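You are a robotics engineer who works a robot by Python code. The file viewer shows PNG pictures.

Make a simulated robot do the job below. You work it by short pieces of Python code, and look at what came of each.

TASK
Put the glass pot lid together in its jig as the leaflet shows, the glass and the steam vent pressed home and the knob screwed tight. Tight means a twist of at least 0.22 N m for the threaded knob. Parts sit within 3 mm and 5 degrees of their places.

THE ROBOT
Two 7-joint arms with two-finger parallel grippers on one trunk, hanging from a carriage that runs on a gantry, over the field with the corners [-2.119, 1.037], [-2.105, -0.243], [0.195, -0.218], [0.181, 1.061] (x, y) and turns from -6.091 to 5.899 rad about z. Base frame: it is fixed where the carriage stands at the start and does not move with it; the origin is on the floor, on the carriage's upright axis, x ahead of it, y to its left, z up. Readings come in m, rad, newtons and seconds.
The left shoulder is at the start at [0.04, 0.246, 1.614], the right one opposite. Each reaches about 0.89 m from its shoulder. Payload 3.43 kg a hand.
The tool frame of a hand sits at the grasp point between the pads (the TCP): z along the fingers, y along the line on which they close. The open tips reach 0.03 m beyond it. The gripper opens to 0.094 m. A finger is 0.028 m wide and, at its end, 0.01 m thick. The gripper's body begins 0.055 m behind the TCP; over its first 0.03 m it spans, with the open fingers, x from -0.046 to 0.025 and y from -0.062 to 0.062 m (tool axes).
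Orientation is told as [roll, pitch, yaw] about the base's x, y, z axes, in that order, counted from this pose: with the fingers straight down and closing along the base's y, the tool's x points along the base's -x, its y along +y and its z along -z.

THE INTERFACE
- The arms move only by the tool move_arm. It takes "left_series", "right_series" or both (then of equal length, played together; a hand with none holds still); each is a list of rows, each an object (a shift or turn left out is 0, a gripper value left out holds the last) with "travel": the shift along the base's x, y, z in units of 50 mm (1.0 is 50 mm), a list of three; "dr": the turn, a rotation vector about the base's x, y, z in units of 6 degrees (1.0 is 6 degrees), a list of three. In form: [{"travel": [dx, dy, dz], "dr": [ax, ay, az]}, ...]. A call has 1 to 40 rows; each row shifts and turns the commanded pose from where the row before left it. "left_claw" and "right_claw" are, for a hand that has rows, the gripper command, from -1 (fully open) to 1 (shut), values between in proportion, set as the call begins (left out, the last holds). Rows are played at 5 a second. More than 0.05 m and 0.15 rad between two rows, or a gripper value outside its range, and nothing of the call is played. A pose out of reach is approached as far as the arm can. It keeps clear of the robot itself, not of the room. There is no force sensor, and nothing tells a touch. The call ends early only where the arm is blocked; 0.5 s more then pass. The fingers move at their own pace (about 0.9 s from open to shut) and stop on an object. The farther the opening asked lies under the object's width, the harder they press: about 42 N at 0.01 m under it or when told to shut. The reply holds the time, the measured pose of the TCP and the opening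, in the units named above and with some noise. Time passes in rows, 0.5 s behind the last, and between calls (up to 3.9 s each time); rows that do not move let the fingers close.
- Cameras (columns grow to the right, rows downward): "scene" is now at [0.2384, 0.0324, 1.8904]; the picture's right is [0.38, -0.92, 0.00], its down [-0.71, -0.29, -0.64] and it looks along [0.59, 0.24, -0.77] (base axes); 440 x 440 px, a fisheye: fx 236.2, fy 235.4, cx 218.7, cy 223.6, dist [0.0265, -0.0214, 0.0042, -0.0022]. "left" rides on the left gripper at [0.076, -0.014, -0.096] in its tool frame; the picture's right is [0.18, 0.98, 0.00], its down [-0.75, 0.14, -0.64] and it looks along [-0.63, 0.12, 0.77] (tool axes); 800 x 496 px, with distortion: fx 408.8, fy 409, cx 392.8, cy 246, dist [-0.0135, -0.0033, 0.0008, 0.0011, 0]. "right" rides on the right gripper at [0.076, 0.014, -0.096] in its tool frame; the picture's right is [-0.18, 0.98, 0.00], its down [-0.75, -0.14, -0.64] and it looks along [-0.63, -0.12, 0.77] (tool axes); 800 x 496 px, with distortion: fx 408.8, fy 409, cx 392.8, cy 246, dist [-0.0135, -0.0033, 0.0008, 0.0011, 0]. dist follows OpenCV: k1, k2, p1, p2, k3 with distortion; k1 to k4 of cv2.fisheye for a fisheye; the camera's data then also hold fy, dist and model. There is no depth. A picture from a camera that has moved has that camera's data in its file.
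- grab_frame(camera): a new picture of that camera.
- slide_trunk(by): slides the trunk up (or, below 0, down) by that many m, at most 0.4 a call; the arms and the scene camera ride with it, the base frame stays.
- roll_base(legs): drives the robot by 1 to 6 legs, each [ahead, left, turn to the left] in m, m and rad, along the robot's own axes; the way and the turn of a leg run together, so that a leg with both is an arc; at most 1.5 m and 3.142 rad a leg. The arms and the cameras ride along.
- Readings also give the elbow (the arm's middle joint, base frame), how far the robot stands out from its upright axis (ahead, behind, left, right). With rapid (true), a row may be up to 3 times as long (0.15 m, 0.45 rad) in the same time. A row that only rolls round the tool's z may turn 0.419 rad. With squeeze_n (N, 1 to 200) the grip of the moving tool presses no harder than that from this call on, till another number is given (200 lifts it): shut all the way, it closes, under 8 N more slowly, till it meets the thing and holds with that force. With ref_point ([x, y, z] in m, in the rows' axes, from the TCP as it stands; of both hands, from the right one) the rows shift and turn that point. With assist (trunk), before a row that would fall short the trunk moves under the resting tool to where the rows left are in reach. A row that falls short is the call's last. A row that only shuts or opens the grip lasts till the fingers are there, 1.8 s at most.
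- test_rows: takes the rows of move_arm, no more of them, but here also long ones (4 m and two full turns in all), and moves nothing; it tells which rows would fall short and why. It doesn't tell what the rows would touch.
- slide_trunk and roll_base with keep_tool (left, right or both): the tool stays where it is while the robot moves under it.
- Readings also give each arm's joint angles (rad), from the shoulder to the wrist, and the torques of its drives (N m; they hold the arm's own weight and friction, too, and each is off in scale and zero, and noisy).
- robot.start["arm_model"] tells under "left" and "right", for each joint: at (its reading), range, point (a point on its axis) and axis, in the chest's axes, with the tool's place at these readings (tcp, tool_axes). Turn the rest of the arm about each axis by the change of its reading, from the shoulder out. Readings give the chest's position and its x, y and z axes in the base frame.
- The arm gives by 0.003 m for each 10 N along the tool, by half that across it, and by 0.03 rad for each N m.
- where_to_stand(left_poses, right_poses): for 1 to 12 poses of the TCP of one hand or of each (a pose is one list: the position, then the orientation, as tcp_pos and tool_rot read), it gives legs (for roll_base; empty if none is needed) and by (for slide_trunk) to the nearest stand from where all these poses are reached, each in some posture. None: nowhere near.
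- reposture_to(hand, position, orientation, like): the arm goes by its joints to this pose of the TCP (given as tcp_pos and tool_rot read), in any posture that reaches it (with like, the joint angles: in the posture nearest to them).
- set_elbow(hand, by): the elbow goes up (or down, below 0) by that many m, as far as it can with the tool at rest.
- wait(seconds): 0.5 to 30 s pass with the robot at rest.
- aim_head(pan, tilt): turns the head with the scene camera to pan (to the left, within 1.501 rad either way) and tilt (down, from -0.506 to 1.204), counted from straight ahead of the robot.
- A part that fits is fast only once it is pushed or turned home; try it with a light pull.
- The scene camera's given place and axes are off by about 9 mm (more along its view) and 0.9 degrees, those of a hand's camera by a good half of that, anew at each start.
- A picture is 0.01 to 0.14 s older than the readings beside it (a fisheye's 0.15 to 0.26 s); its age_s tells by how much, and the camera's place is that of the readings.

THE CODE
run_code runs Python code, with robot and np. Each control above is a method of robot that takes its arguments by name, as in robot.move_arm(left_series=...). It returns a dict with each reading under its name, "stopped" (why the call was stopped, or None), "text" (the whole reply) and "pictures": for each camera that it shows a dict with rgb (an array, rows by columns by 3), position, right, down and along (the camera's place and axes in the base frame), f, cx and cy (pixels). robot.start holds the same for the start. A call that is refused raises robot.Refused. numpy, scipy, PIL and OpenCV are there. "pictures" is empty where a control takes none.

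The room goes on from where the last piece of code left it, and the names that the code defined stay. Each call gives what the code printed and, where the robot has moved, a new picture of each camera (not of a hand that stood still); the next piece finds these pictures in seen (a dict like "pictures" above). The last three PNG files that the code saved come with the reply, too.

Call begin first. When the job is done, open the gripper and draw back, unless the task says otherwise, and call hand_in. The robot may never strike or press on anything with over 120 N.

Request:
begin()

```text
The code runs in /workdir/runs/start0.
time: 0.0
left_tcp_pos: [0.3957, 0.2415, 1.0736]
left_tool_rot: [0.001, 0.0, 0.0]
left_grip_width: 0.094
left_joint angles: [-0.113, 0.002, -0.012, 1.744, 0.002, -1.63, 0.01]
left_joint torques: [8.8, -0.05, 0.33, 8.09, -0.09, -0.07, -0.09]
left_elbow: [0.0317, 0.2456, 1.2711]
right_tcp_pos: [0.4963, -0.1246, 1.1706]
right_tool_rot: [0.001, 0.0, 0.0]
right_grip_width: 0.0941
right_joint angles: [0.248, -0.066, -0.25, 1.587, -0.007, -1.843, 0.264]
right_joint torques: [14.44, -3.45, -0.05, 9.67, -0.13, -0.04, -0.06]
right_elbow: [0.1514, -0.2195, 1.2944]
trunk travel left (down, up): [-0.767, 0.014]
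robot x, y, heading: [0.0003, 0.0041, -0.003]
stands out: [0.544, 0.094, 0.304, 0.307]
chest position: [0.0006, 0.0006, 1.614]
chest axes: [[1.0, 0.0, 0.0], [0.0, 1.0, 0.0], [0.0, 0.0, 1.0]]
head pan, tilt: [0.391, 0.878]
at 0 s; pictures: scene, right, left
```

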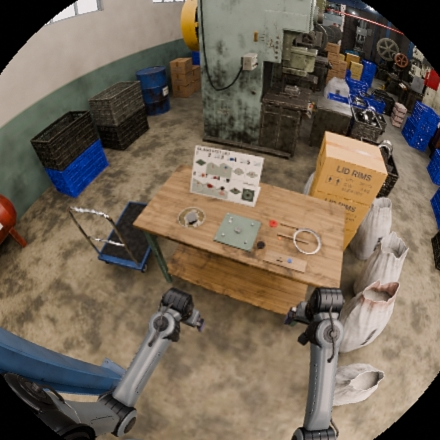

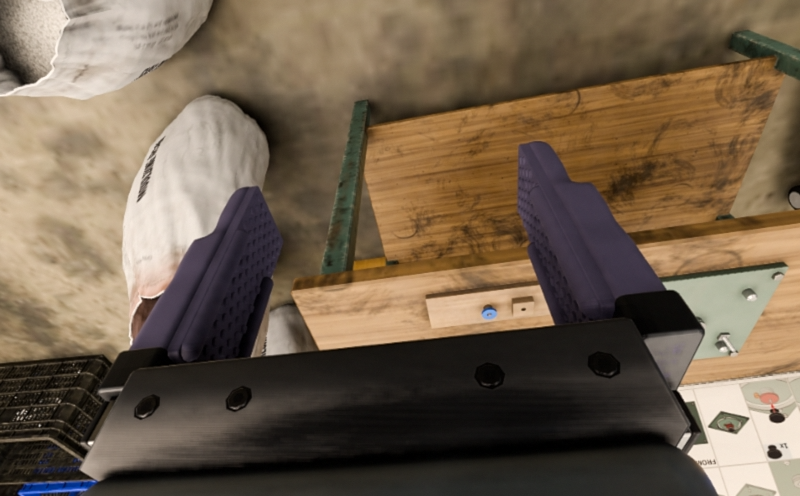

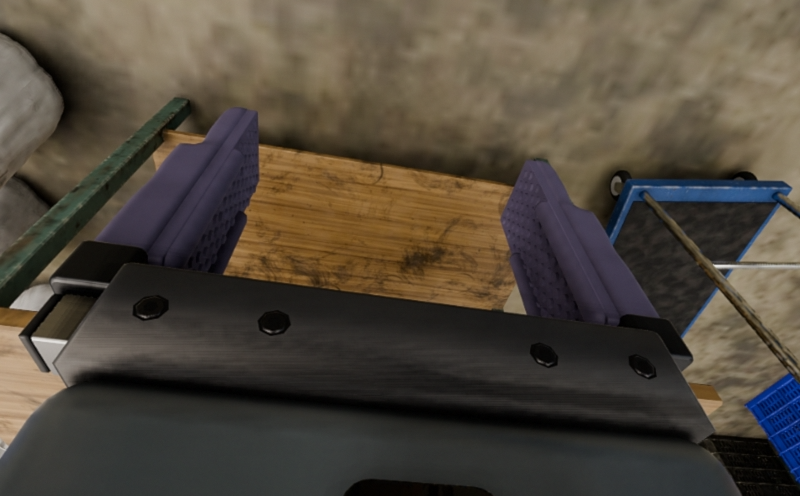

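```python
import cv2, json
from PIL import Image
s=robot.start
print(s.keys())
for k,v in s.items():
    if k not in('pictures','text'): print(k,v)
for c,p in s['pictures'].items():
    print(c,{k:v for k,v in p.items() if k!='rgb'})
im=s['pictures']['scene']['rgb']
Image.fromarray(im[120:320,120:360]).resize((1200,1000),Image.LANCZOS).save('a.png')
```

```text
dict_keys(['stopped', 'text', 'time', 'left_tcp_pos', 'left_tool_rot', 'left_grip_width', 'left_joint angles', 'left_joint torques', 'left_elbow', 'right_tcp_pos', 'right_tool_rot', 'right_grip_width', 'right_joint angles', 'right_joint torques', 'right_elbow', 'trunk travel left (down, up)', 'robot x, y, heading', 'stands out', 'chest position', 'chest axes', 'head pan, tilt', 'pictures', 'arm_model'])
stopped None
time 0.0
left_tcp_pos [0.3957, 0.2415, 1.0736]
left_tool_rot [0.001, 0.0, 0.0]
left_grip_width 0.094
left_joint angles [-0.113, 0.002, -0.012, 1.744, 0.002, -1.63, 0.01]
left_joint torques [8.8, -0.05, 0.33, 8.09, -0.09, -0.07, -0.09]
left_elbow [0.0317, 0.2456, 1.2711]
right_tcp_pos [0.4963, -0.1246, 1.1706]
right_tool_rot [0.001, 0.0, 0.0]
right_grip_width 0.0941
right_joint angles [0.248, -0.066, -0.25, 1.587, -0.007, -1.843, 0.264]
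right_joint torques [14.44, -3.45, -0.05, 9.67, -0.13, -0.04, -0.06]
right_elbow [0.1514, -0.2195, 1.2944]
trunk travel left (down, up) [-0.767, 0.014]
robot x, y, heading [0.0003, 0.0041, -0.003]
stands out [0.544, 0.094, 0.304, 0.307]
chest position [0.0006, 0.0006, 1.614]
chest axes [[1.0, 0.0, 0.0], [0.0, 1.0, 0.0], [0.0, 0.0, 1.0]]
head pan, tilt [0.391, 0.878]
arm_model {'left': {'at': [-0.11345, 0.00157, -0.01239, 1.74341, 0.00244, -1.62996, 0.01012], 'range': [[-1.15192, 2.96706], [-0.40143, 2.56563], [-2.56563, 2.56563], [0.03491, 2.51327], [-1.46608, 1.46608], [-2.00713, 2.00713], [-3.00197, 3.00197]], 'point': [[0.04, 0.1732, 0.0], [0.04, 0.2462, 0.0], [0.0285, 0.2463, -0.101], [0.0327, 0.2463, -0.3401], [0.3171, 0.2428, -0.3546], [0.3951, 0.242, -0.35], [0.3951, 0.242, -0.405]], 'axis': [[0.0, -1.0, 0.0], [0.9936, 0.0, -0.1132], [0.1132, -0.0016, 0.9936], [-0.0126, -0.9999, -0.0002], [-0.0592, 0.0006, 0.9982], [-0.0101, -0.9999, 0.0], [0.0, 0.0, 1.0]], 'slides': [False, False, False, False, False, False, False], 'tcp': [0.3951, 0.242, -0.54], 'tool_axes': [[-1.0, 0.0, 0.0], [0.0, 1.0, 0.0], [0.0, 0.0, -1.0]]}, 'right': {'at': [0.24731, -0.0665, -0.24871, 1.58685, -0.00611, -1.84254, 0.2632], 'range': [[-1.15192, 2.96706], [-0.40143, 2.56563], [-2.56563, 2.56563], [0.03491, 2.51327], [-1.46608, 1.46608], [-2.00713, 2.00713], [-3.00197, 3.00197]], 'point': [[0.04, -0.1732, 0.0], [0.04, -0.2462, 0.0], [0.0648, -0.2394, -0.0983], [0.152, -0.216, -0.3198], [0.4238, -0.1446, -0.2739], [0.4965, -0.125, -0.253], [0.4965, -0.125, -0.308]], 'axis': [[0.0, -1.0, 0.0], [-0.9696, 0.0, -0.2447], [0.2442, 0.0664, -0.9674], [0.2545, -0.9671, -0.0022], [0.2592, 0.0704, -0.9633], [0.2602, -0.9656, -0.0005], [0.0, 0.0005, -1.0]], 'slides': [False, False, False, False, False, False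, False], 'tcp': [0.4965, -0.1249, -0.443], 'tool_axes': [[-1.0, -0.0001, 0.0], [-0.0001, 1.0, 0.0005], [0.0, 0.0005, -1.0]]}}
scene {'position': array([0.2384, 0.0324, 1.8904]), 'right': array([ 0.3818, -0.9243,  0.    ]), 'down': array([-0.7113, -0.2938, -0.6385]), 'along': array([ 0.5902,  0.2438, -0.7696]), 'f': 236.2, 'cx': 218.7, 'cy': 223.6, 'fy': 235.4, 'dist': array([ 0.0265, -0.0214,  0.0042, -0.0022]), 'model': 'fisheye', 'age_s': 0.203}
right {'position': array([ 0.4202, -0.1106,  1.2677]), 'right': array([ 0.1849,  0.9827, -0.0012]), 'down': array([ 0.7532, -0.1409,  0.6425]), 'along': array([ 0.6312, -0.1196, -0.7663]), 'f': 408.8, 'cx': 392.8, 'cy': 246.0, 'fy': 409.0, 'dist': array([-0.0135, -0.0033,  0.0008,  0.0011,  0.    ]), 'model': 'radial', 'age_s': 0.025}
left {'position': array([0.3188, 0.2288, 1.1703]), 'right': array([-1.853e-01,  9.827e-01,  5.000e-04]), 'down': array([0.7528, 0.1416, 0.6428]), 'along': array([ 0.6316,  0.1196, -0.766 ]), 'f': 408.8, 'cx': 392.8, 'cy': 246.0, 'fy': 409.0, 'dist': array([-0.0135, -0.0033,  0.0008,  0.0011,  0.    ]), 'model': 'radial', 'age_s': 0.032}
at 0 s; pictures: a.png
```

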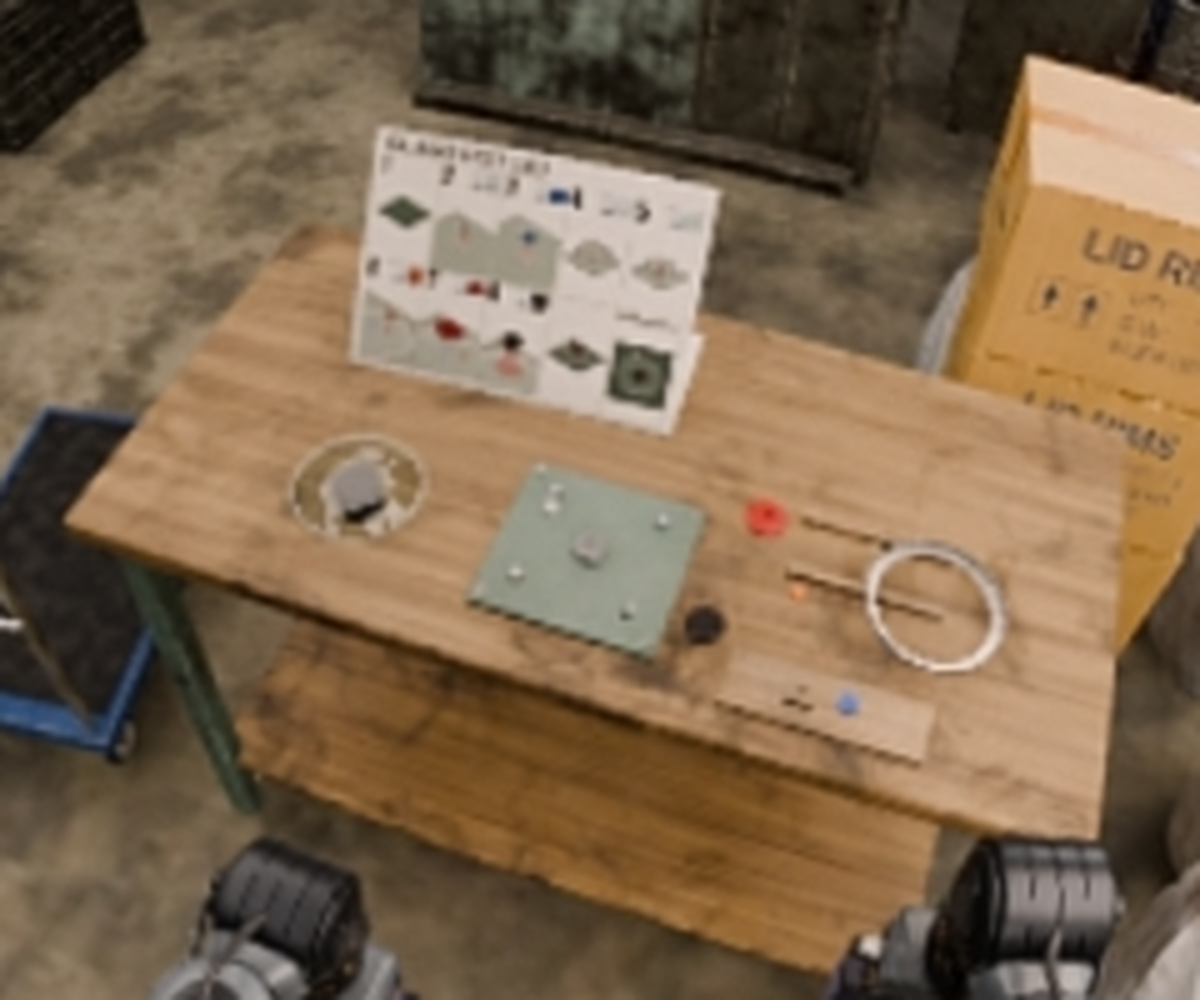

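```python
from scipy.spatial.transform import Rotation as Rot
R0=np.diag([-1.,1,-1])
def rpy2R(rpy): return Rot.from_euler('xyz',rpy).as_matrix()@R0
def R2rpy(R): return Rot.from_matrix(R@R0.T).as_euler('xyz')
def Kmat(p): return np.array([[p['f'],0,p['cx']],[0,p.get('fy',p['f']),p['cy']],[0,0,1.]])
def Rcam(p): return np.array([p['right'],p['down'],p['along']]).T
def ray(p,uv):
    uv=np.array(uv,float).reshape(-1,1,2)
    if p['model']=='fisheye': n=cv2.fisheye.undistortPoints(uv,Kmat(p),np.array(p['dist']))
    else: n=cv2.undistortPoints(uv,Kmat(p),np.array(p['dist']))
    n=n.reshape(-1,2); d=np.c_[n,np.ones(len(n))]@Rcam(p).T
    d/=np.linalg.norm(d,axis=1)[:,None]
    return d[0] if len(d)==1 else d
def proj(p,X):
    X=np.array(X,float).reshape(-1,3); c=((X-p['position'])@Rcam(p)).reshape(-1,1,3)
    if p['model']=='fisheye': u,_=cv2.fisheye.projectPoints(c,np.zeros(3),np.zeros(3),Kmat(p),np.array(p['dist']))
    else: u,_=cv2.projectPoints(c,np.zeros(3),np.zeros(3),Kmat(p),np.array(p['dist']))
    u=u.reshape(-1,2); return u[0] if len(u)==1 else u
def onz(p,uv,z):
    d=ray(p,uv); o=np.array(p['position'])
    if d.ndim==1: return o+d*(z-o[2])/d[2]
    return o+d*((z-o[2])/d[:,2])[:,None]
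def tri(obs):
    A=np.zeros((3,3));b=np.zeros(3)
    for p,uv in obs:
        d=ray(p,uv);M=np.eye(3)-np.outer(d,d);A+=M;b+=M@p['position']
    X=np.linalg.solve(A,b)
    return X,[np.round(proj(p,X)-uv,1) for p,uv in obs]
np.set_printoptions(precision=4,suppress=True,linewidth=150)
P=s['pictures']
print(tri([(P['scene'],(289.3,260.6)),(P['right'],(489,313))]))
print(tri([(P['scene'],(339.5,287)),(P['right'],(293,291))]))
print(tri([(P['scene'],(214,239.5)),(P['right'],(787,265))]))
for z in (0.75,0.8):
  for n,uv in dict(FL=(133,224.5),FR=(339.5,287),BL=(182,165),BR=(344.5,209),jig=(237.7,229.5),glass=(191.6,217),rim=(307,241),red=(273,223.5),knob=(261,245),vent=(279.6,238.2),blue=(289.3,260.6),leafL=(190,191.5),leafR=(254,206.5)).items():
    print(z,n,onz(P['scene'],uv,z))
```

```text
(array([ 0.9385, -0.0644,  0.8466]), [array([-2.3,  0.5]), array([-6.3,  5. ])])
(array([ 0.9936, -0.4375,  0.6704]), [array([-0.6, -0.4]), array([-2.1, -0.2])])
(array([0.8977, 0.3426, 0.8662]), [array([-1.9,  1.7]), array([-5.5,  8.8])])
0.75 FL [0.8925 0.9072 0.75  ]
0.75 FR [ 0.9429 -0.4108  0.75  ]
0.75 BL [1.5761 0.9098 0.75  ]
0.75 BR [ 1.5932 -0.404   0.75  ]
0.75 jig [1.1139 0.2674 0.75  ]
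0.75 glass [1.0975 0.5765 0.75  ]
0.75 rim [ 1.1917 -0.1638  0.75  ]
0.75 red [1.246  0.0738 0.75  ]
0.75 knob [1.0561 0.1001 0.75  ]
0.75 vent [1.1474 0.0064 0.75  ]
0.75 blue [ 1.0119 -0.0857  0.75  ]
0.75 leafL [1.3114 0.6979 0.75  ]
0.75 leafR [1.3426 0.2312 0.75  ]
0.8 FL [0.8639 0.8689 0.8   ]
0.8 FR [ 0.912  -0.3914  0.8   ]
0.8 BL [1.5174 0.8714 0.8   ]
0.8 BR [ 1.5338 -0.3849  0.8   ]
0.8 jig [1.0755 0.2571 0.8   ]
0.8 glass [1.0599 0.5526 0.8   ]
0.8 rim [ 1.1499 -0.1552  0.8   ]
0.8 red [1.2018 0.072  0.8   ]
0.8 knob [1.0202 0.0971 0.8   ]
0.8 vent [1.1076 0.0076 0.8   ]
0.8 blue [ 0.978  -0.0806  0.8   ]
0.8 leafL [1.2643 0.6687 0.8   ]
0.8 leafR [1.2942 0.2225 0.8   ]
at 0 s; pictures: none, as the robot has not moved
```

```python
P0=s['pictures']
r=robot.roll_base(legs=[[0.17,0.25,0]])
print(r['text'])
r=robot.aim_head(pan=0,tilt=0.9)
print(r['text'])
p=robot.grab_frame(camera='scene'); print(p.keys())
p=p['pictures']['scene']; P1=p
Image.fromarray(p['rgb'][120:320,100:340]).resize((1200,1000),Image.LANCZOS).save('a.png')
```

```text
time: 2.3
left_tcp_pos: [0.5655, 0.494, 1.0732]
left_tool_rot: [0.002, -0.001, 0.003]
left_grip_width: 0.094
left_joint angles: [-0.113, 0.002, -0.012, 1.744, 0.002, -1.63, 0.01]
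left_joint torques: [8.59, 0.4, 0.23, 8.1, -0.1, -0.05, -0.09]
left_elbow: [0.2037, 0.4959, 1.2755]
right_tcp_pos: [0.668, 0.1267, 1.1687]
right_tool_rot: [0.0, -0.001, 0.004]
right_grip_width: 0.0941
right_joint angles: [0.248, -0.066, -0.25, 1.587, -0.007, -1.843, 0.264]
right_joint torques: [14.23, -3.87, -0.11, 9.74, -0.07, 0.01, -0.07]
right_elbow: [0.3235, 0.036, 1.296]
trunk travel left (down, up): [-0.767, 0.014]
robot x, y, heading: [0.1683, 0.2527, 0.002]
stands out: [0.544, 0.094, 0.304, 0.307]
chest position: [0.1709, 0.2512, 1.6137]
chest axes: [[1.0, 0.0035, 0.0], [-0.0035, 1.0, 0.0001], [0.0, -0.0001, 1.0]]
head pan, tilt: [0.391, 0.878]
time: 3.6
left_tcp_pos: [0.5659, 0.4944, 1.0732]
left_tool_rot: [0.002, -0.001, 0.003]
left_grip_width: 0.094
left_joint angles: [-0.113, 0.002, -0.012, 1.744, 0.002, -1.63, 0.01]
left_joint torques: [8.64, 0.07, 0.13, 8.08, -0.09, -0.09, -0.07]
left_elbow: [0.2021, 0.4981, 1.2713]
right_tcp_pos: [0.6682, 0.1272, 1.1687]
right_tool_rot: [0.0, -0.001, 0.004]
right_grip_width: 0.0941
right_joint angles: [0.248, -0.066, -0.25, 1.587, -0.007, -1.843, 0.264]
right_joint torques: [14.43, -3.35, -0.2, 9.56, -0.08, -0.04, -0.07]
right_elbow: [0.3245, 0.0343, 1.2948]
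trunk travel left (down, up): [-0.767, 0.014]
robot x, y, heading: [0.1686, 0.2531, 0.002]
stands out: [0.544, 0.094, 0.304, 0.307]
chest position: [0.1712, 0.2515, 1.6137]
chest axes: [[1.0, 0.0035, 0.0], [-0.0035, 1.0, 0.0], [0.0, 0.0, 1.0]]
head pan, tilt: [-0.002, 0.902]
dict_keys(['stopped', 'text', 'taken', 'pictures'])
at 4 s; pictures: scene, right, left, a.png
```

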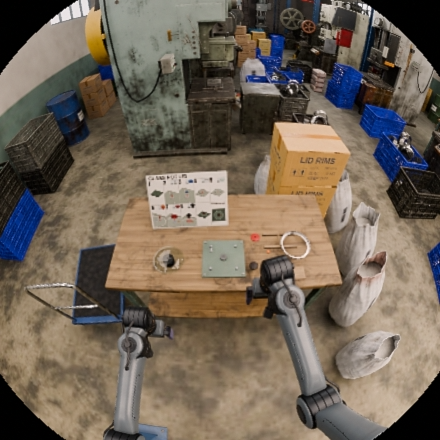

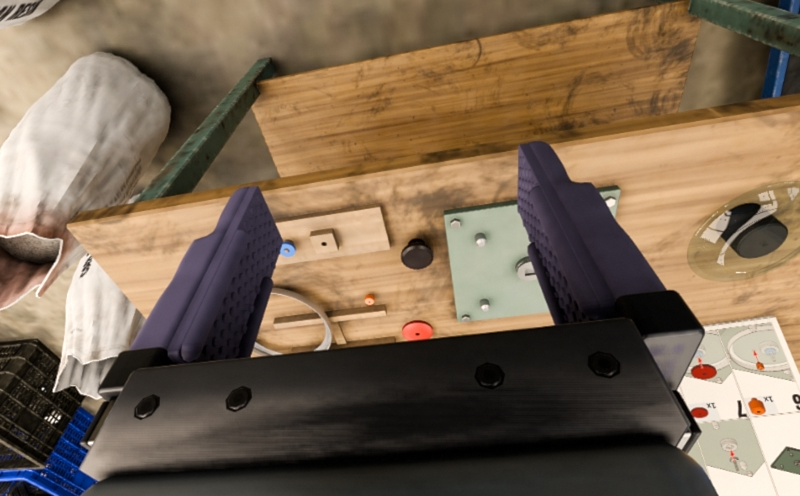

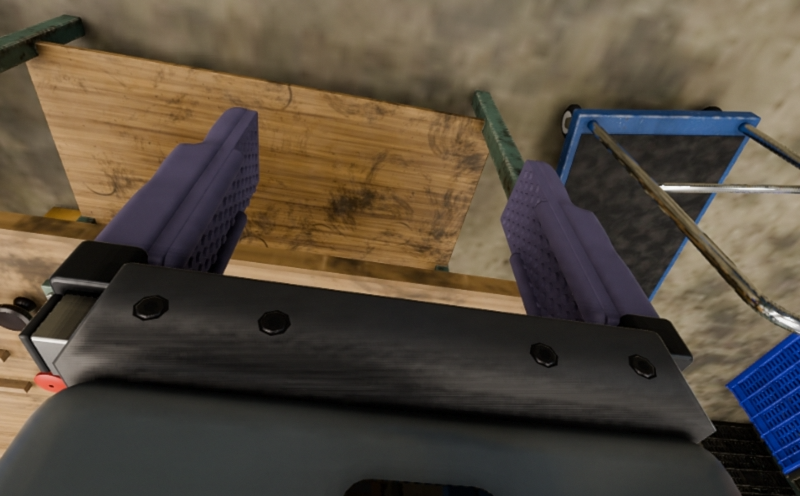

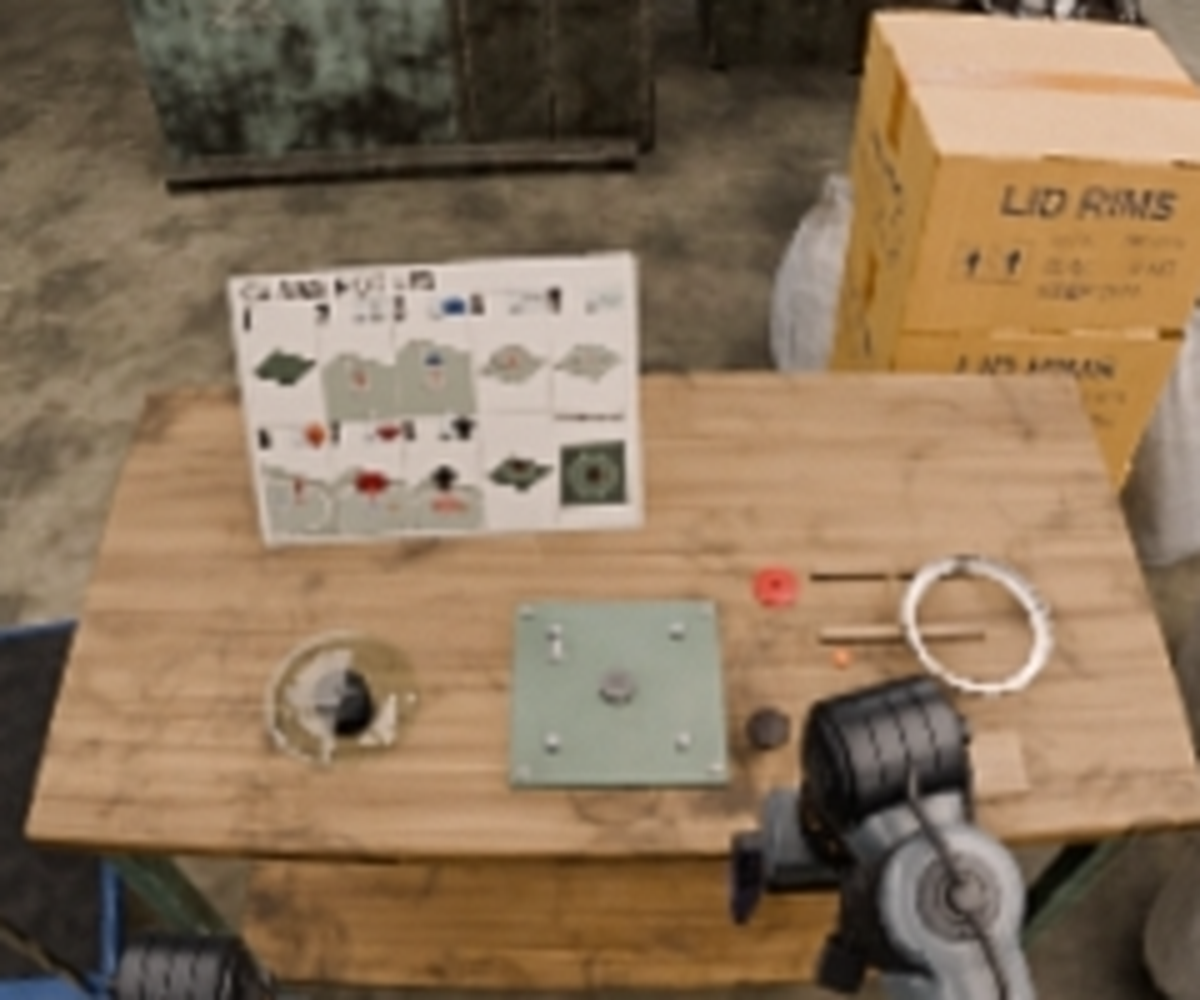

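```python
P2=dict(seen)
print(tri([(P0['right'],(489,313)),(P2['right'],(287,248))]))
print(tri([(P0['right'],(293,291)),(P2['right'],(67,225))]))
print(tri([(P0['right'],(524,309)),(P2['right'],(324,243))]))
last=r
def upd(r):
    global last
    last=r
    if r['stopped']: print('STOPPED',r['stopped'])
    return r
def pose(h): return np.array(last[h+'_tcp_pos']), rpy2R(last[h+'_tool_rot'])
def mkrows(p0,Ra,p1,Rb,step=0.04,astep=0.12,nmin=1):
    d=np.array(p1)-p0; rv=Rot.from_matrix(Rb@Ra.T).as_rotvec()
    n=int(max(nmin,np.ceil(np.linalg.norm(d)/step),np.ceil(np.linalg.norm(rv)/astep)))
    return [dict(travel=(d/n/0.05).tolist(),dr=(np.degrees(rv)/n/6).tolist()) for i in range(n)]
def show(h):
    print(h,'pos',last[h+'_tcp_pos'],'rot',last[h+'_tool_rot'],'w',last[h+'_grip_width'],'\n   q',last[h+'_joint angles'],'tq',last[h+'_joint torques'],'elbow',last[h+'_elbow'])
def goto(h,p=None,R=None,step=0.04,astep=0.12,claw=None,test=False,quiet=False,**kw):
    p0,Ra=pose(h)
    if p is None:p=p0
    if R is None:R=Ra
    R=np.array(R)
    if R.ndim==1:R=rpy2R(R)
    rows=mkrows(p0,Ra,p,R,step,astep)
    if test:
        t=robot.test_rows(**{h+'_series':rows}); print(t['text']); return t
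    if claw is not None: kw[h+'_claw']=claw
    for i in range(0,len(rows),40):
        r=upd(robot.move_arm(**{h+'_series':rows[i:i+40]},**kw))
        if r['stopped']:break
    if not quiet: show(h)
    return r
def grab(c): return robot.grab_frame(camera=c)['pictures'][c]
def crop(p,x0,y0,x1,y1,k=4,name='a.png',flip=False):
    im=Image.fromarray(p['rgb'][y0:y1,x0:x1]).resize((int((x1-x0)*k),int((y1-y0)*k)),Image.BICUBIC)
    if flip: im=im.rotate(180)
    im.save(name)
for n,uv in dict(TL=(146,175.5),TR=(227,170.5),BL=(153.5,229),BR=(228.5,225.5)).items(): print(n,onz(P1,uv,0.82))
print(tri([(P0['scene'],(196,145.5)),(P1,(146,175.5))]))
print(tri([(P0['scene'],(264,158)),(P1,(227,170.5))]))
print(tri([(P0['scene'],(190,191.5)),(P1,(153.5,229))]))
goto('left',[0.78,0.45,1.2],[0,-0.6,0],test=True)
```

```text
(array([ 0.9057, -0.0555,  0.8626]), [array([ 0.5, -1.6]), array([-0.6,  1.8])])
(array([ 0.8311, -0.3411,  0.8392]), [array([ 0.3, -0.7]), array([-0.3,  0.8])])
(array([ 0.9046, -0.0048,  0.8643]), [array([ 0.5, -1.4]), array([-0.5,  1.6])])
TL [1.7042 0.7823 0.82  ]
TR [1.7461 0.1961 0.82  ]
BL [1.2185 0.6323 0.82  ]
BR [1.2457 0.1981 0.82  ]
(array([1.2934, 0.6123, 1.1617]), [array([-0.2,  0.2]), array([ 0.1, -0.2])])
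(array([1.3228, 0.2133, 1.1611]), [array([-0.2,  0.2]), array([ 0.1, -0.2])])
(array([1.1322, 0.5892, 0.9378]), [array([-0.3,  0.2]), array([ 0.3, -0.4])])
every row is in reach
at 4 s; pictures: scene
```

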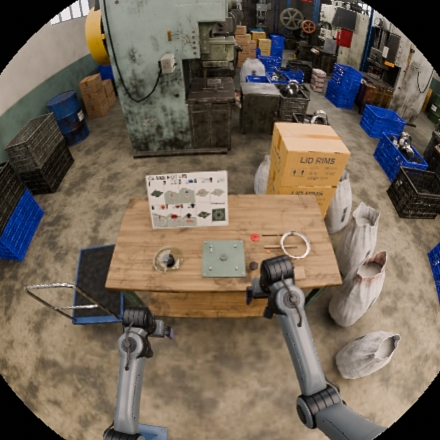

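```python
goto('left',[0.80,0.44,1.25],[0,-0.62,0])
goto('left',[0.93,0.44,1.22],[0,-0.66,0])
p=grab('left'); Pl=p
crop(p,0,0,800,496,k=2,flip=True)
```

```text
left pos [0.7986, 0.4405, 1.2502] rot [-0.005, -0.616, 0.001] w 0.094 
   q [0.326, 0.035, -0.194, 1.628, 0.065, -1.333, 0.131] tq [16.88, -1.33, 1.45, 8.54, -0.05, 0.63, -0.15] elbow [0.3517, 0.5056, 1.3016]
left pos [0.9319, 0.4397, 1.2178] rot [0.004, -0.661, -0.006] w 0.094 
   q [0.719, -0.028, -0.155, 0.909, 0.03, -0.969, 0.124] tq [23.07, -0.63, 0.46, 8.79, 0.15, 0.49, -0.06] elbow [0.456, 0.4856, 1.3783]
at 7 s; pictures: scene, left, a.png
```

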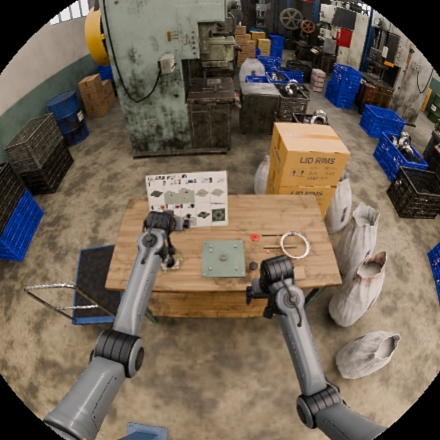

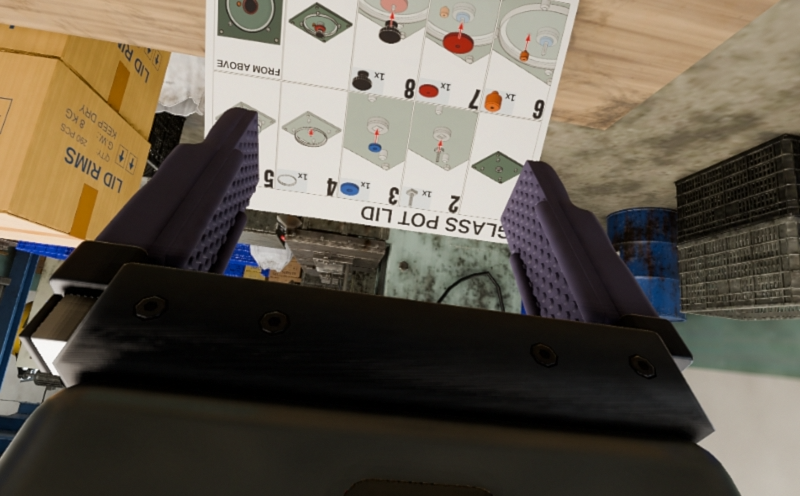

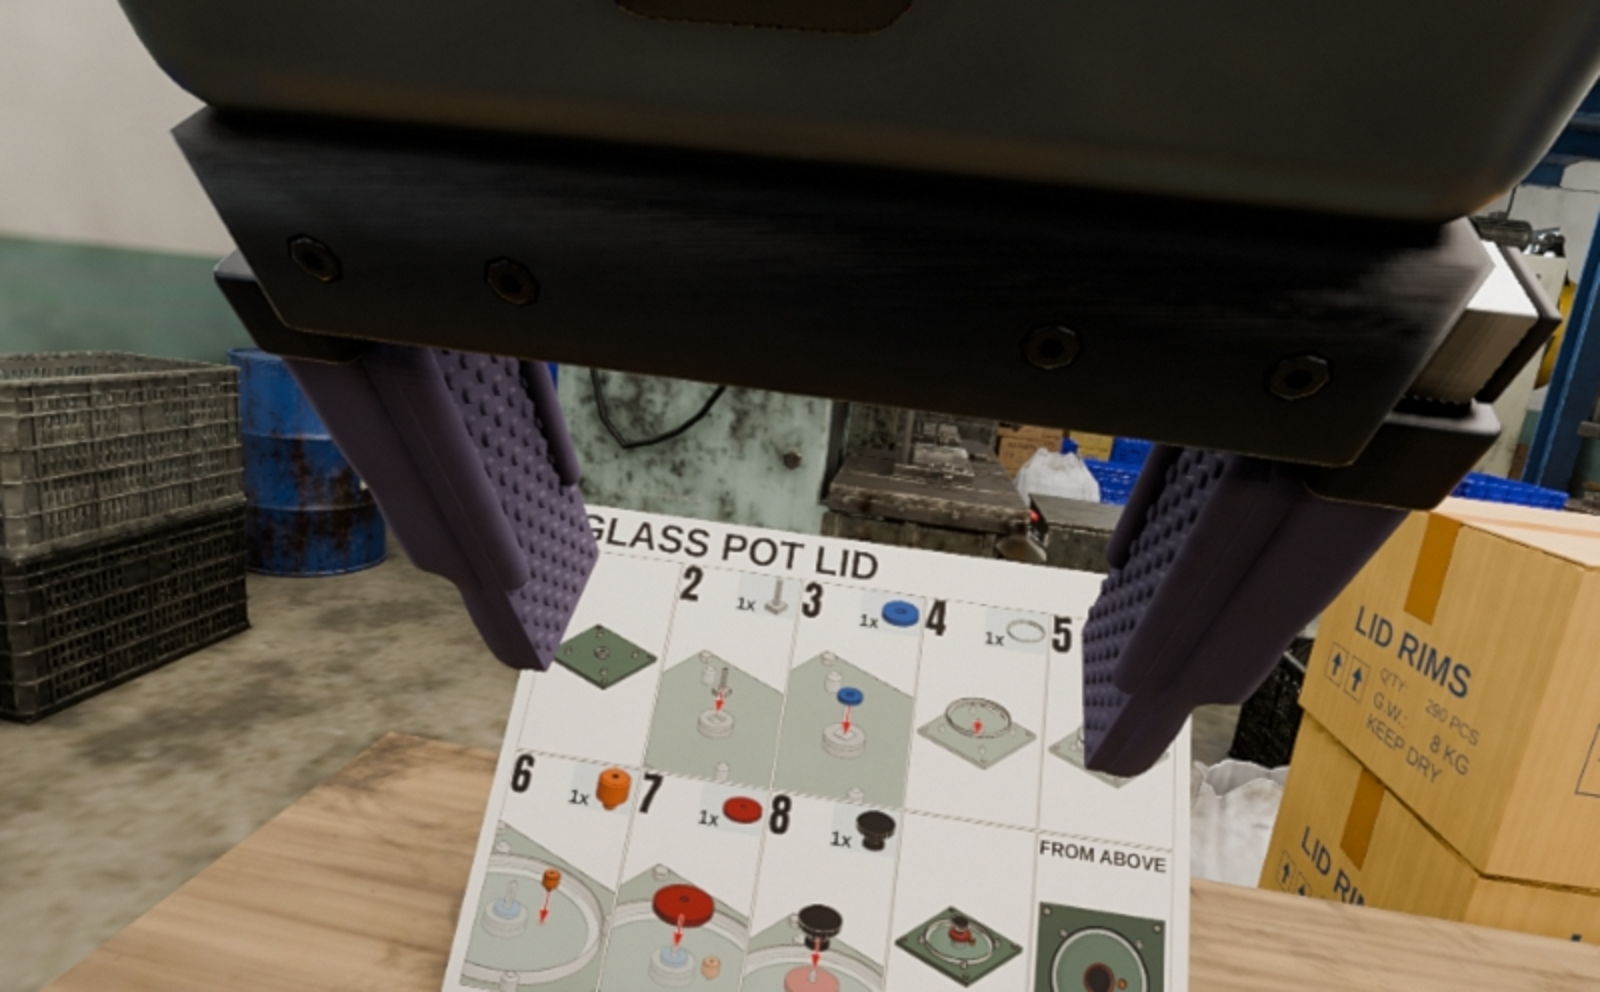

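```python
r=upd(robot.slide_trunk(by=-0.25,keep_tool='both')); print(r['text'])
goto('left',[1.03,0.50,1.14],[0,-0.6,0])
Pa=grab('left')
crop(Pa,150,0,650,300,k=3,flip=True,name='a.png')
goto('left',[1.03,0.33,1.14],[0,-0.6,0])
Pb=grab('left')
crop(Pb,150,0,650,300,k=3,flip=True,name='b.png')
```

```text
time: 7.3
left_tcp_pos: [0.932, 0.4398, 1.218]
left_tool_rot: [0.004, -0.664, -0.006]
left_grip_width: 0.094
left_joint angles: [0.717, -0.028, -0.155, 0.911, 0.031, -0.967, 0.126]
left_joint torques: [22.84, -0.76, 0.73, 8.8, 0.07, 0.59, -0.07]
left_elbow: [0.456, 0.4856, 1.3783]
right_tcp_pos: [0.6682, 0.1271, 1.1687]
right_tool_rot: [0.0, -0.001, 0.004]
right_grip_width: 0.0941
right_joint angles: [0.248, -0.066, -0.248, 1.587, -0.007, -1.843, 0.264]
right_joint torques: [14.51, -3.83, 0.02, 9.49, -0.07, -0.04, -0.07]
right_elbow: [0.3245, 0.0343, 1.2948]
right hand out of reach, approached as far as the arm can: row 1
trunk travel left (down, up): [-0.764, 0.017]
robot x, y, heading: [0.1686, 0.2531, 0.002]
stands out: [0.792, 0.094, 0.305, 0.307]
chest position: [0.1712, 0.2515, 1.6137]
chest axes: [[1.0, 0.0035, 0.0], [-0.0035, 1.0, 0.0], [0.0, 0.0, 1.0]]
head pan, tilt: [-0.002, 0.902]
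left pos [0.9715, 0.4627, 1.1864] rot [0.004, -0.64, 0.001] w 0.094 
   q [1.08, -0.04, -0.133, 0.183, -0.023, -0.625, 0.148] tq [25.87, -0.43, 0.48, 8.4, 0.17, 0.45, -0.11] elbow [0.5247, 0.4822, 1.4792]
left pos [0.9705, 0.461, 1.1872] rot [0.004, -0.64, 0.001] w 0.094 
   q [1.056, -0.038, -0.141, 0.229, -0.024, -0.644, 0.159] tq [25.18, -0.78, 0.48, 8.22, 0.21, 0.47, -0.14] elbow [0.5208, 0.4804, 1.4714]
at 10 s; pictures: scene, left, a.png, b.png
```

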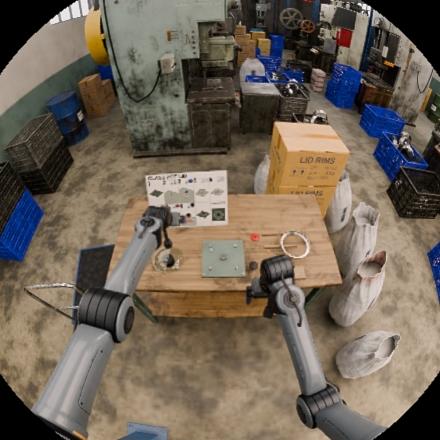

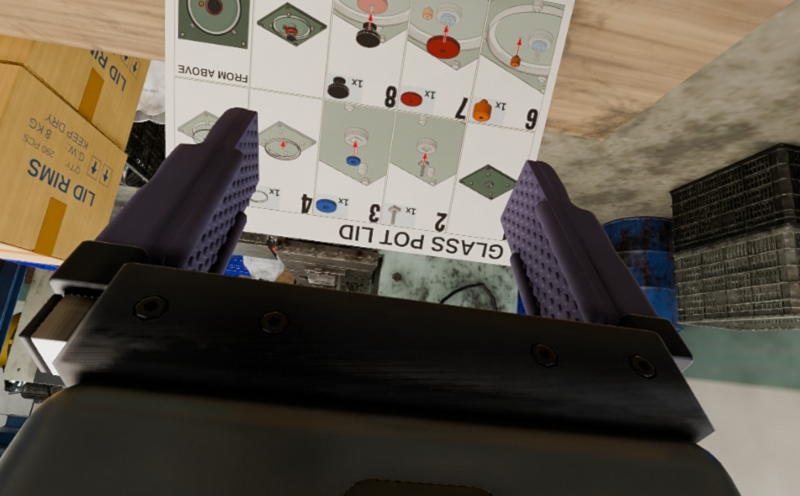

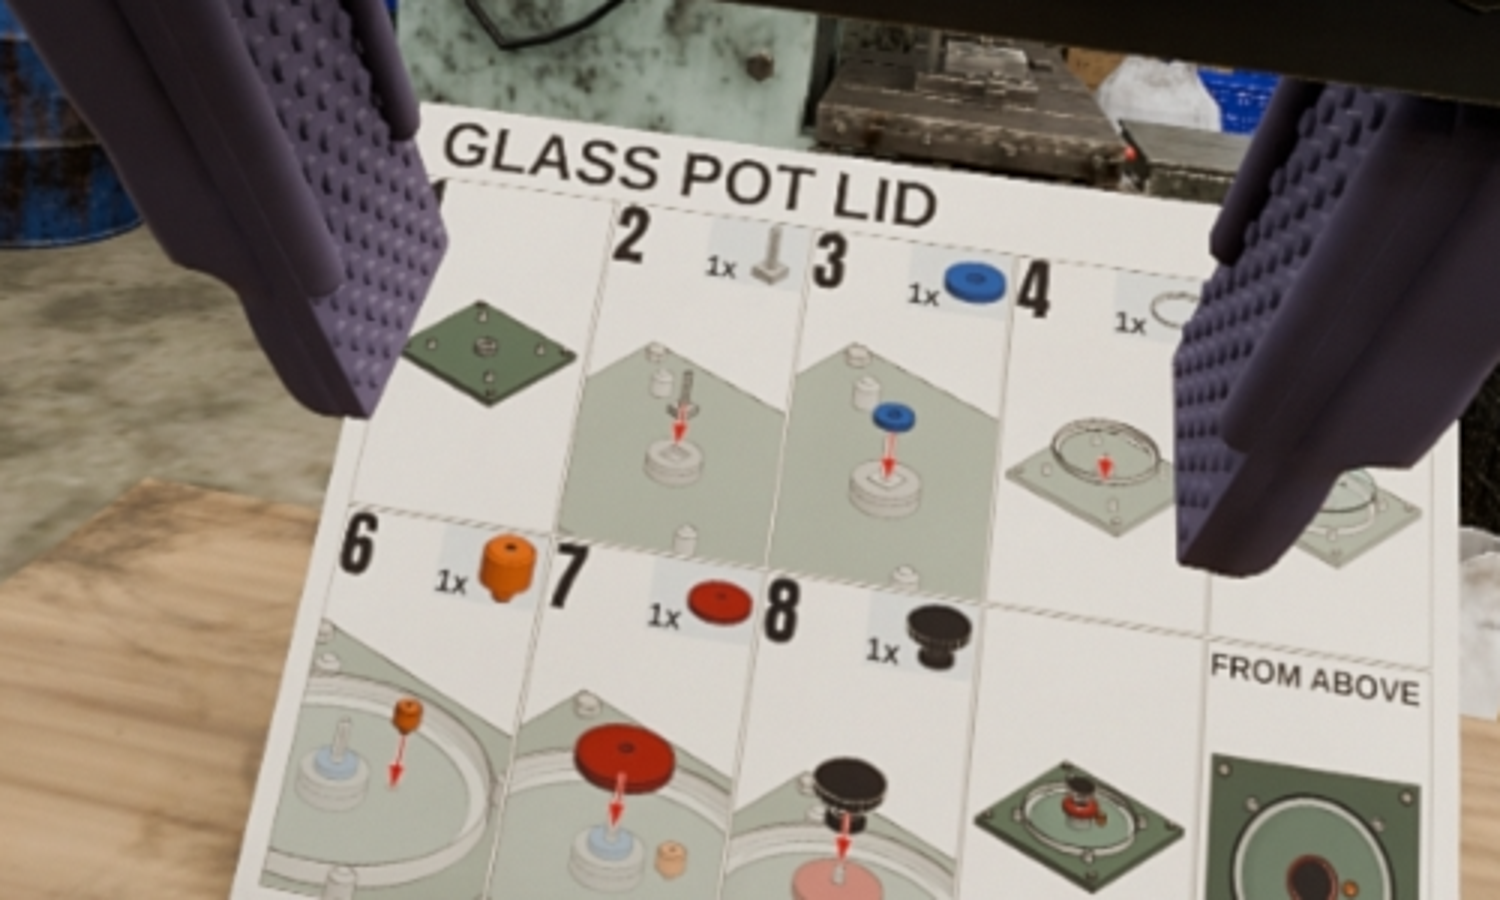

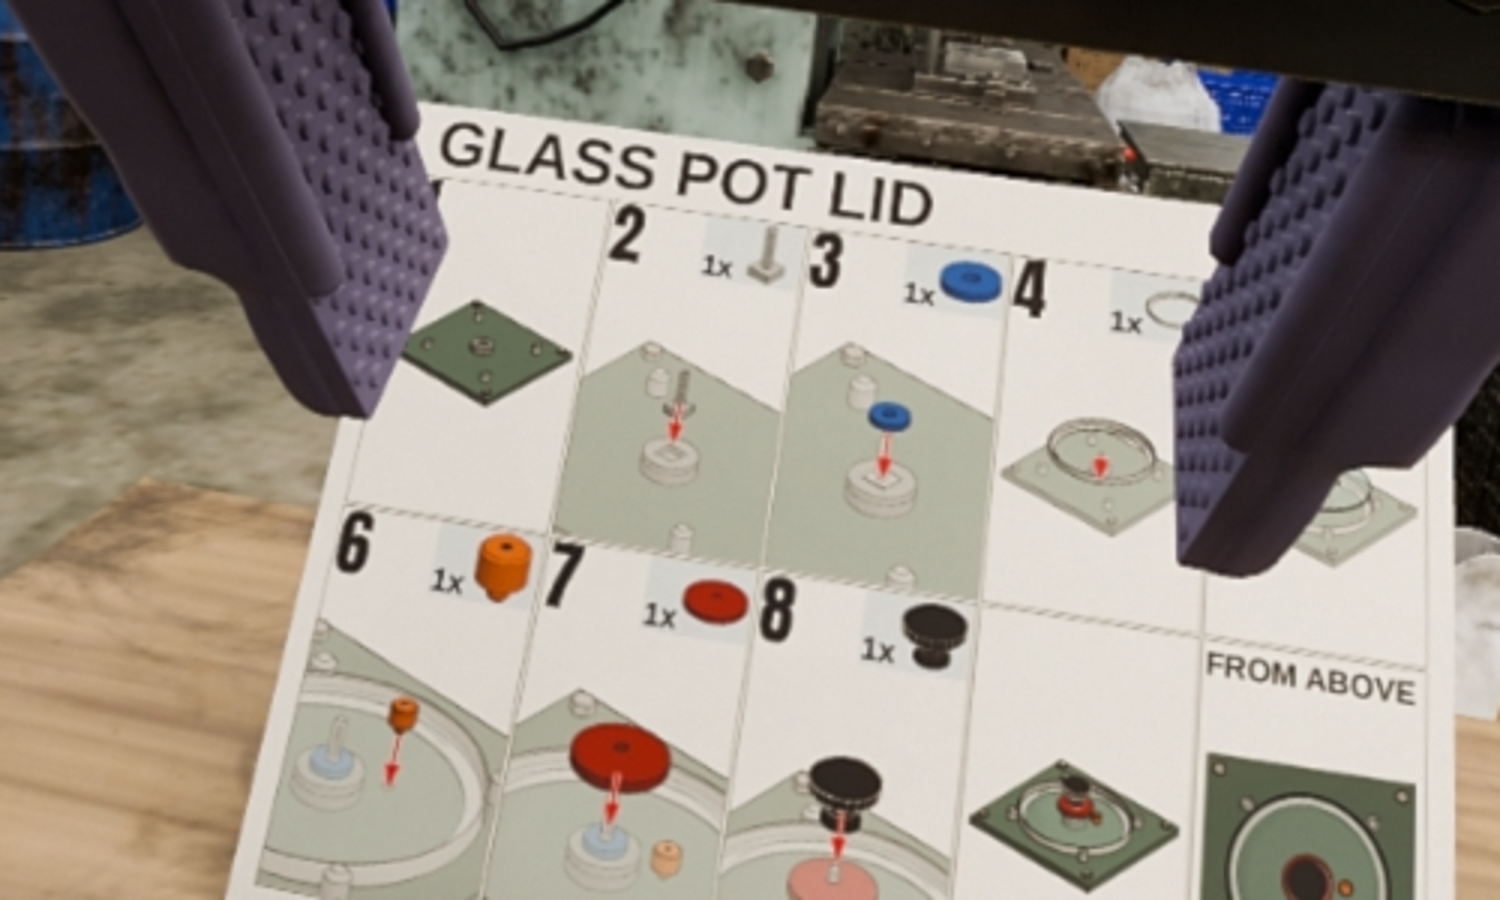

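```python
AM=s['arm_model']
def fkc(h,q,full=False):
    m=AM[h]; R=np.eye(3); t=np.zeros(3); pts=[];axs=[]
    for i in range(7):
        a=np.array(m['axis'][i]);a=a/np.linalg.norm(a);c=np.array(m['point'][i])
        pts.append(R@c+t);axs.append(R@a)
        Ri=Rot.from_rotvec(a*(q[i]-m['at'][i])).as_matrix()
        t=t+R@(c-Ri@c);R=R@Ri
    T=np.array(m['tool_axes']).T
    if full: return R@np.array(m['tcp'])+t,R@T,np.array(pts),np.array(axs)
    return R@np.array(m['tcp'])+t,R@T
def chest(): return np.array(last['chest position']),np.array(last['chest axes']).T
def fk(h,q,ch=None):
    c,C=ch or chest(); p,R=fkc(h,q); return c+C@p,C@R
for h in('left','right'):
    p,R=fk(h,last[h+'_joint angles']); print(p,R2rpy(R),last[h+'_tcp_pos'],last[h+'_tool_rot'])
for q in ([-0.3,0.1,0,2.2,0,-1.0,0],[-0.2,0.1,0,2.3,0,-1.2,0]):
    p,R,pts,_=fkc('right',q,True); print(p,R2rpy(R),pts[[3,5]])
    p,R=fk('right',q); print(p)
for n,uv in dict(FL=(105,287),FR=(342,284.5),jig=(223.5,257.5),glass=(168.5,259),rim=(295,245),red=(255,237.3),knob=(253.6,265.6),vent=(268.3,251.6),screw=(211.3,249)).items():
    print(n,onz(P1,uv,0.85))
print(tri([(P0['scene'],(273,223.5)),(P1,(255,237.3)),(P2['right'],(417,330))]))
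print(tri([(P0['scene'],(279.6,238.2)),(P1,(268.3,251.6)),(P2['right'],(370,298))]))
```

```text
[0.9702 0.4612 1.1873] [ 0.0028 -0.6426  0.0038] [0.9705, 0.461, 1.1872] [0.004, -0.64, 0.001]
[0.6673 0.1285 1.1703] [-0.0006 -0.0007  0.0048] [0.6685, 0.1272, 1.1688] [0.0, -0.001, 0.004]
[ 0.4708 -0.2682 -0.3629] [-0.1528 -0.8928  0.1491] [[-0.0297 -0.28   -0.3312]
 [ 0.3219 -0.2613 -0.2451]]
[ 0.6423 -0.0149  1.2483]
[ 0.48   -0.2669 -0.3001] [-0.1568 -0.8929  0.1426] [[ 0.0037 -0.28   -0.3365]
 [ 0.3311 -0.2583 -0.1824]]
[ 0.6515 -0.0136  1.3111]
FL [0.8271 0.8241 0.85  ]
FR [ 0.839  -0.3773  0.85  ]
jig [1.0163 0.2294 0.85  ]
glass [1.0039 0.5099 0.85  ]
rim [ 1.0888 -0.1586  0.85  ]
red [1.1416 0.0579 0.85  ]
knob [0.9684 0.0796 0.85  ]
vent [ 1.0498 -0.0046  0.85  ]
screw [1.0673 0.2921 0.85  ]
(array([1.1646, 0.0685, 0.823 ]), [array([-0.3,  2.1]), array([-2.9, -0.6]), array([-7. ,  6.7])])
(array([1.0715, 0.0052, 0.8229]), [array([-0.2,  2.5]), array([-3.1, -0.8]), array([-7.6,  7.6])])
at 10 s; pictures: none, as the robot has not moved
```

```python
def toq(h,q):
    p,R=fk(h,q)
    r=upd(robot.reposture_to(hand=h,position=p.tolist(),orientation=R2rpy(R).tolist(),like=list(map(float,q)))); show(h); return r
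QT=[-0.35,0.1,0,2.4,0,-1.2,0]
toq('right',QT)
goto('left',[0.92,0.46,1.2],[0,-0.64,0])
r=upd(robot.slide_trunk(by=-0.25,keep_tool='left')); print(r['text'])
```

```text
right pos [0.6024, -0.0089, 1.2972] rot [-0.147, -0.846, 0.147] w 0.0941 
   q [-0.351, 0.133, -0.028, 2.402, 0.049, -1.201, -0.005] tq [3.07, 1.83, 0.59, 9.5, 0.12, 0.83, -0.09] elbow [0.1242, -0.0412, 1.2845]
left pos [0.9207, 0.4608, 1.1989] rot [-0.004, -0.639, -0.001] w 0.094 
   q [0.681, -0.014, -0.101, 0.932, 0.007, -0.976, 0.091] tq [23.39, -0.95, 0.51, 8.38, 0.05, 0.65, -0.05] elbow [0.4473, 0.4884, 1.3705]
time: 17.2
left_tcp_pos: [0.9209, 0.461, 1.1991]
left_tool_rot: [-0.004, -0.639, -0.001]
left_grip_width: 0.094
left_joint angles: [0.897, -0.023, -0.068, 1.276, -0.031, -1.534, 0.098]
left_joint torques: [23.78, -0.69, 0.57, 7.51, 0.0, 0.59, -0.09]
left_elbow: [0.4939, 0.4919, 1.1738]
right_tcp_pos: [0.6033, -0.0096, 1.0462]
right_tool_rot: [-0.144, -0.842, 0.145]
right_grip_width: 0.0941
right_joint angles: [-0.349, 0.113, -0.028, 2.402, 0.07, -1.203, -0.042]
right_joint torques: [3.8, 1.16, 0.58, 9.46, 0.09, 0.68, -0.1]
right_elbow: [0.1252, -0.0328, 1.0346]
trunk travel left (down, up): [-0.514, 0.267]
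robot x, y, heading: [0.1686, 0.2531, 0.002]
stands out: [0.781, 0.116, 0.305, 0.338]
chest position: [0.1711, 0.2515, 1.3605]
chest axes: [[1.0, 0.0035, 0.0], [-0.0035, 1.0, 0.0], [0.0, 0.0, 1.0]]
head pan, tilt: [-0.002, 0.902]
at 17 s; pictures: scene, right, left
```

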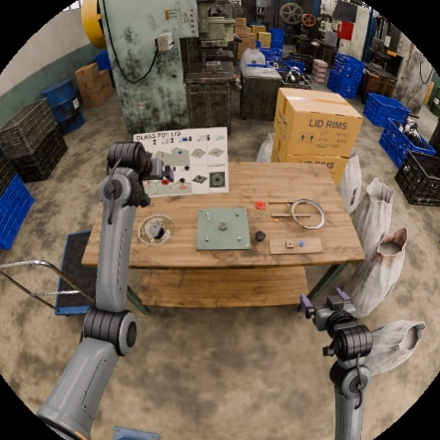

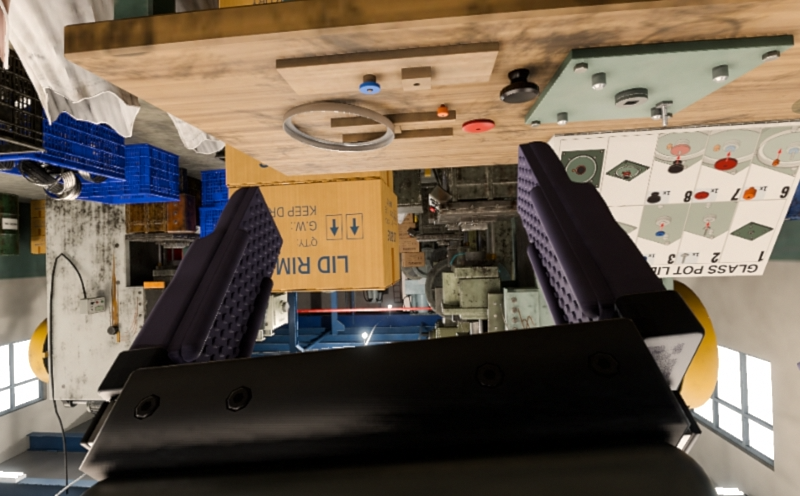

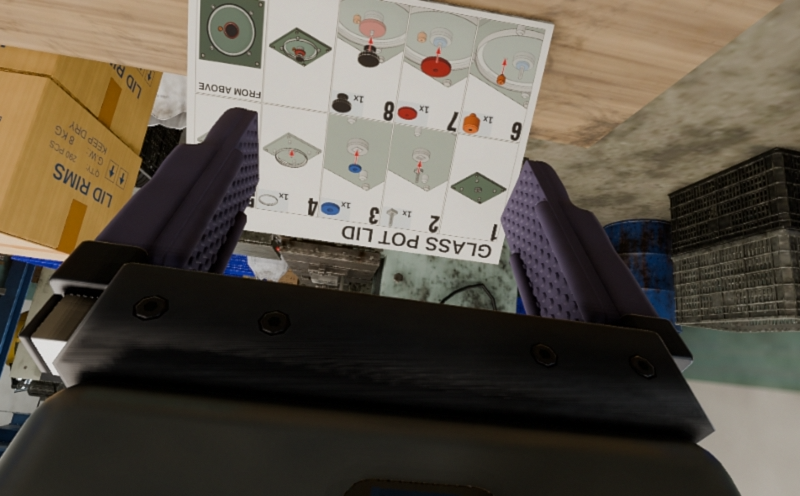

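```python
Pr_side=seen['right']
goto('left',[1.0,0.38,1.12],[0,-0.6,-0.25])
Pa=grab('left')
crop(Pa,150,0,650,300,k=3,flip=True,name='a.png')
crop(Pr_side,250,20,800,170,k=3,flip=True,name='b.png')
```

```text
left pos [1.0015, 0.3799, 1.1203] rot [0.005, -0.597, -0.251] w 0.094 
   q [1.251, -0.124, -0.017, 0.377, -0.098, -1.035, -0.037] tq [27.28, -1.11, 0.37, 9.18, -0.04, 0.52, -0.09] elbow [0.5389, 0.453, 1.289]
at 19 s; pictures: scene, left, a.png, b.png
```

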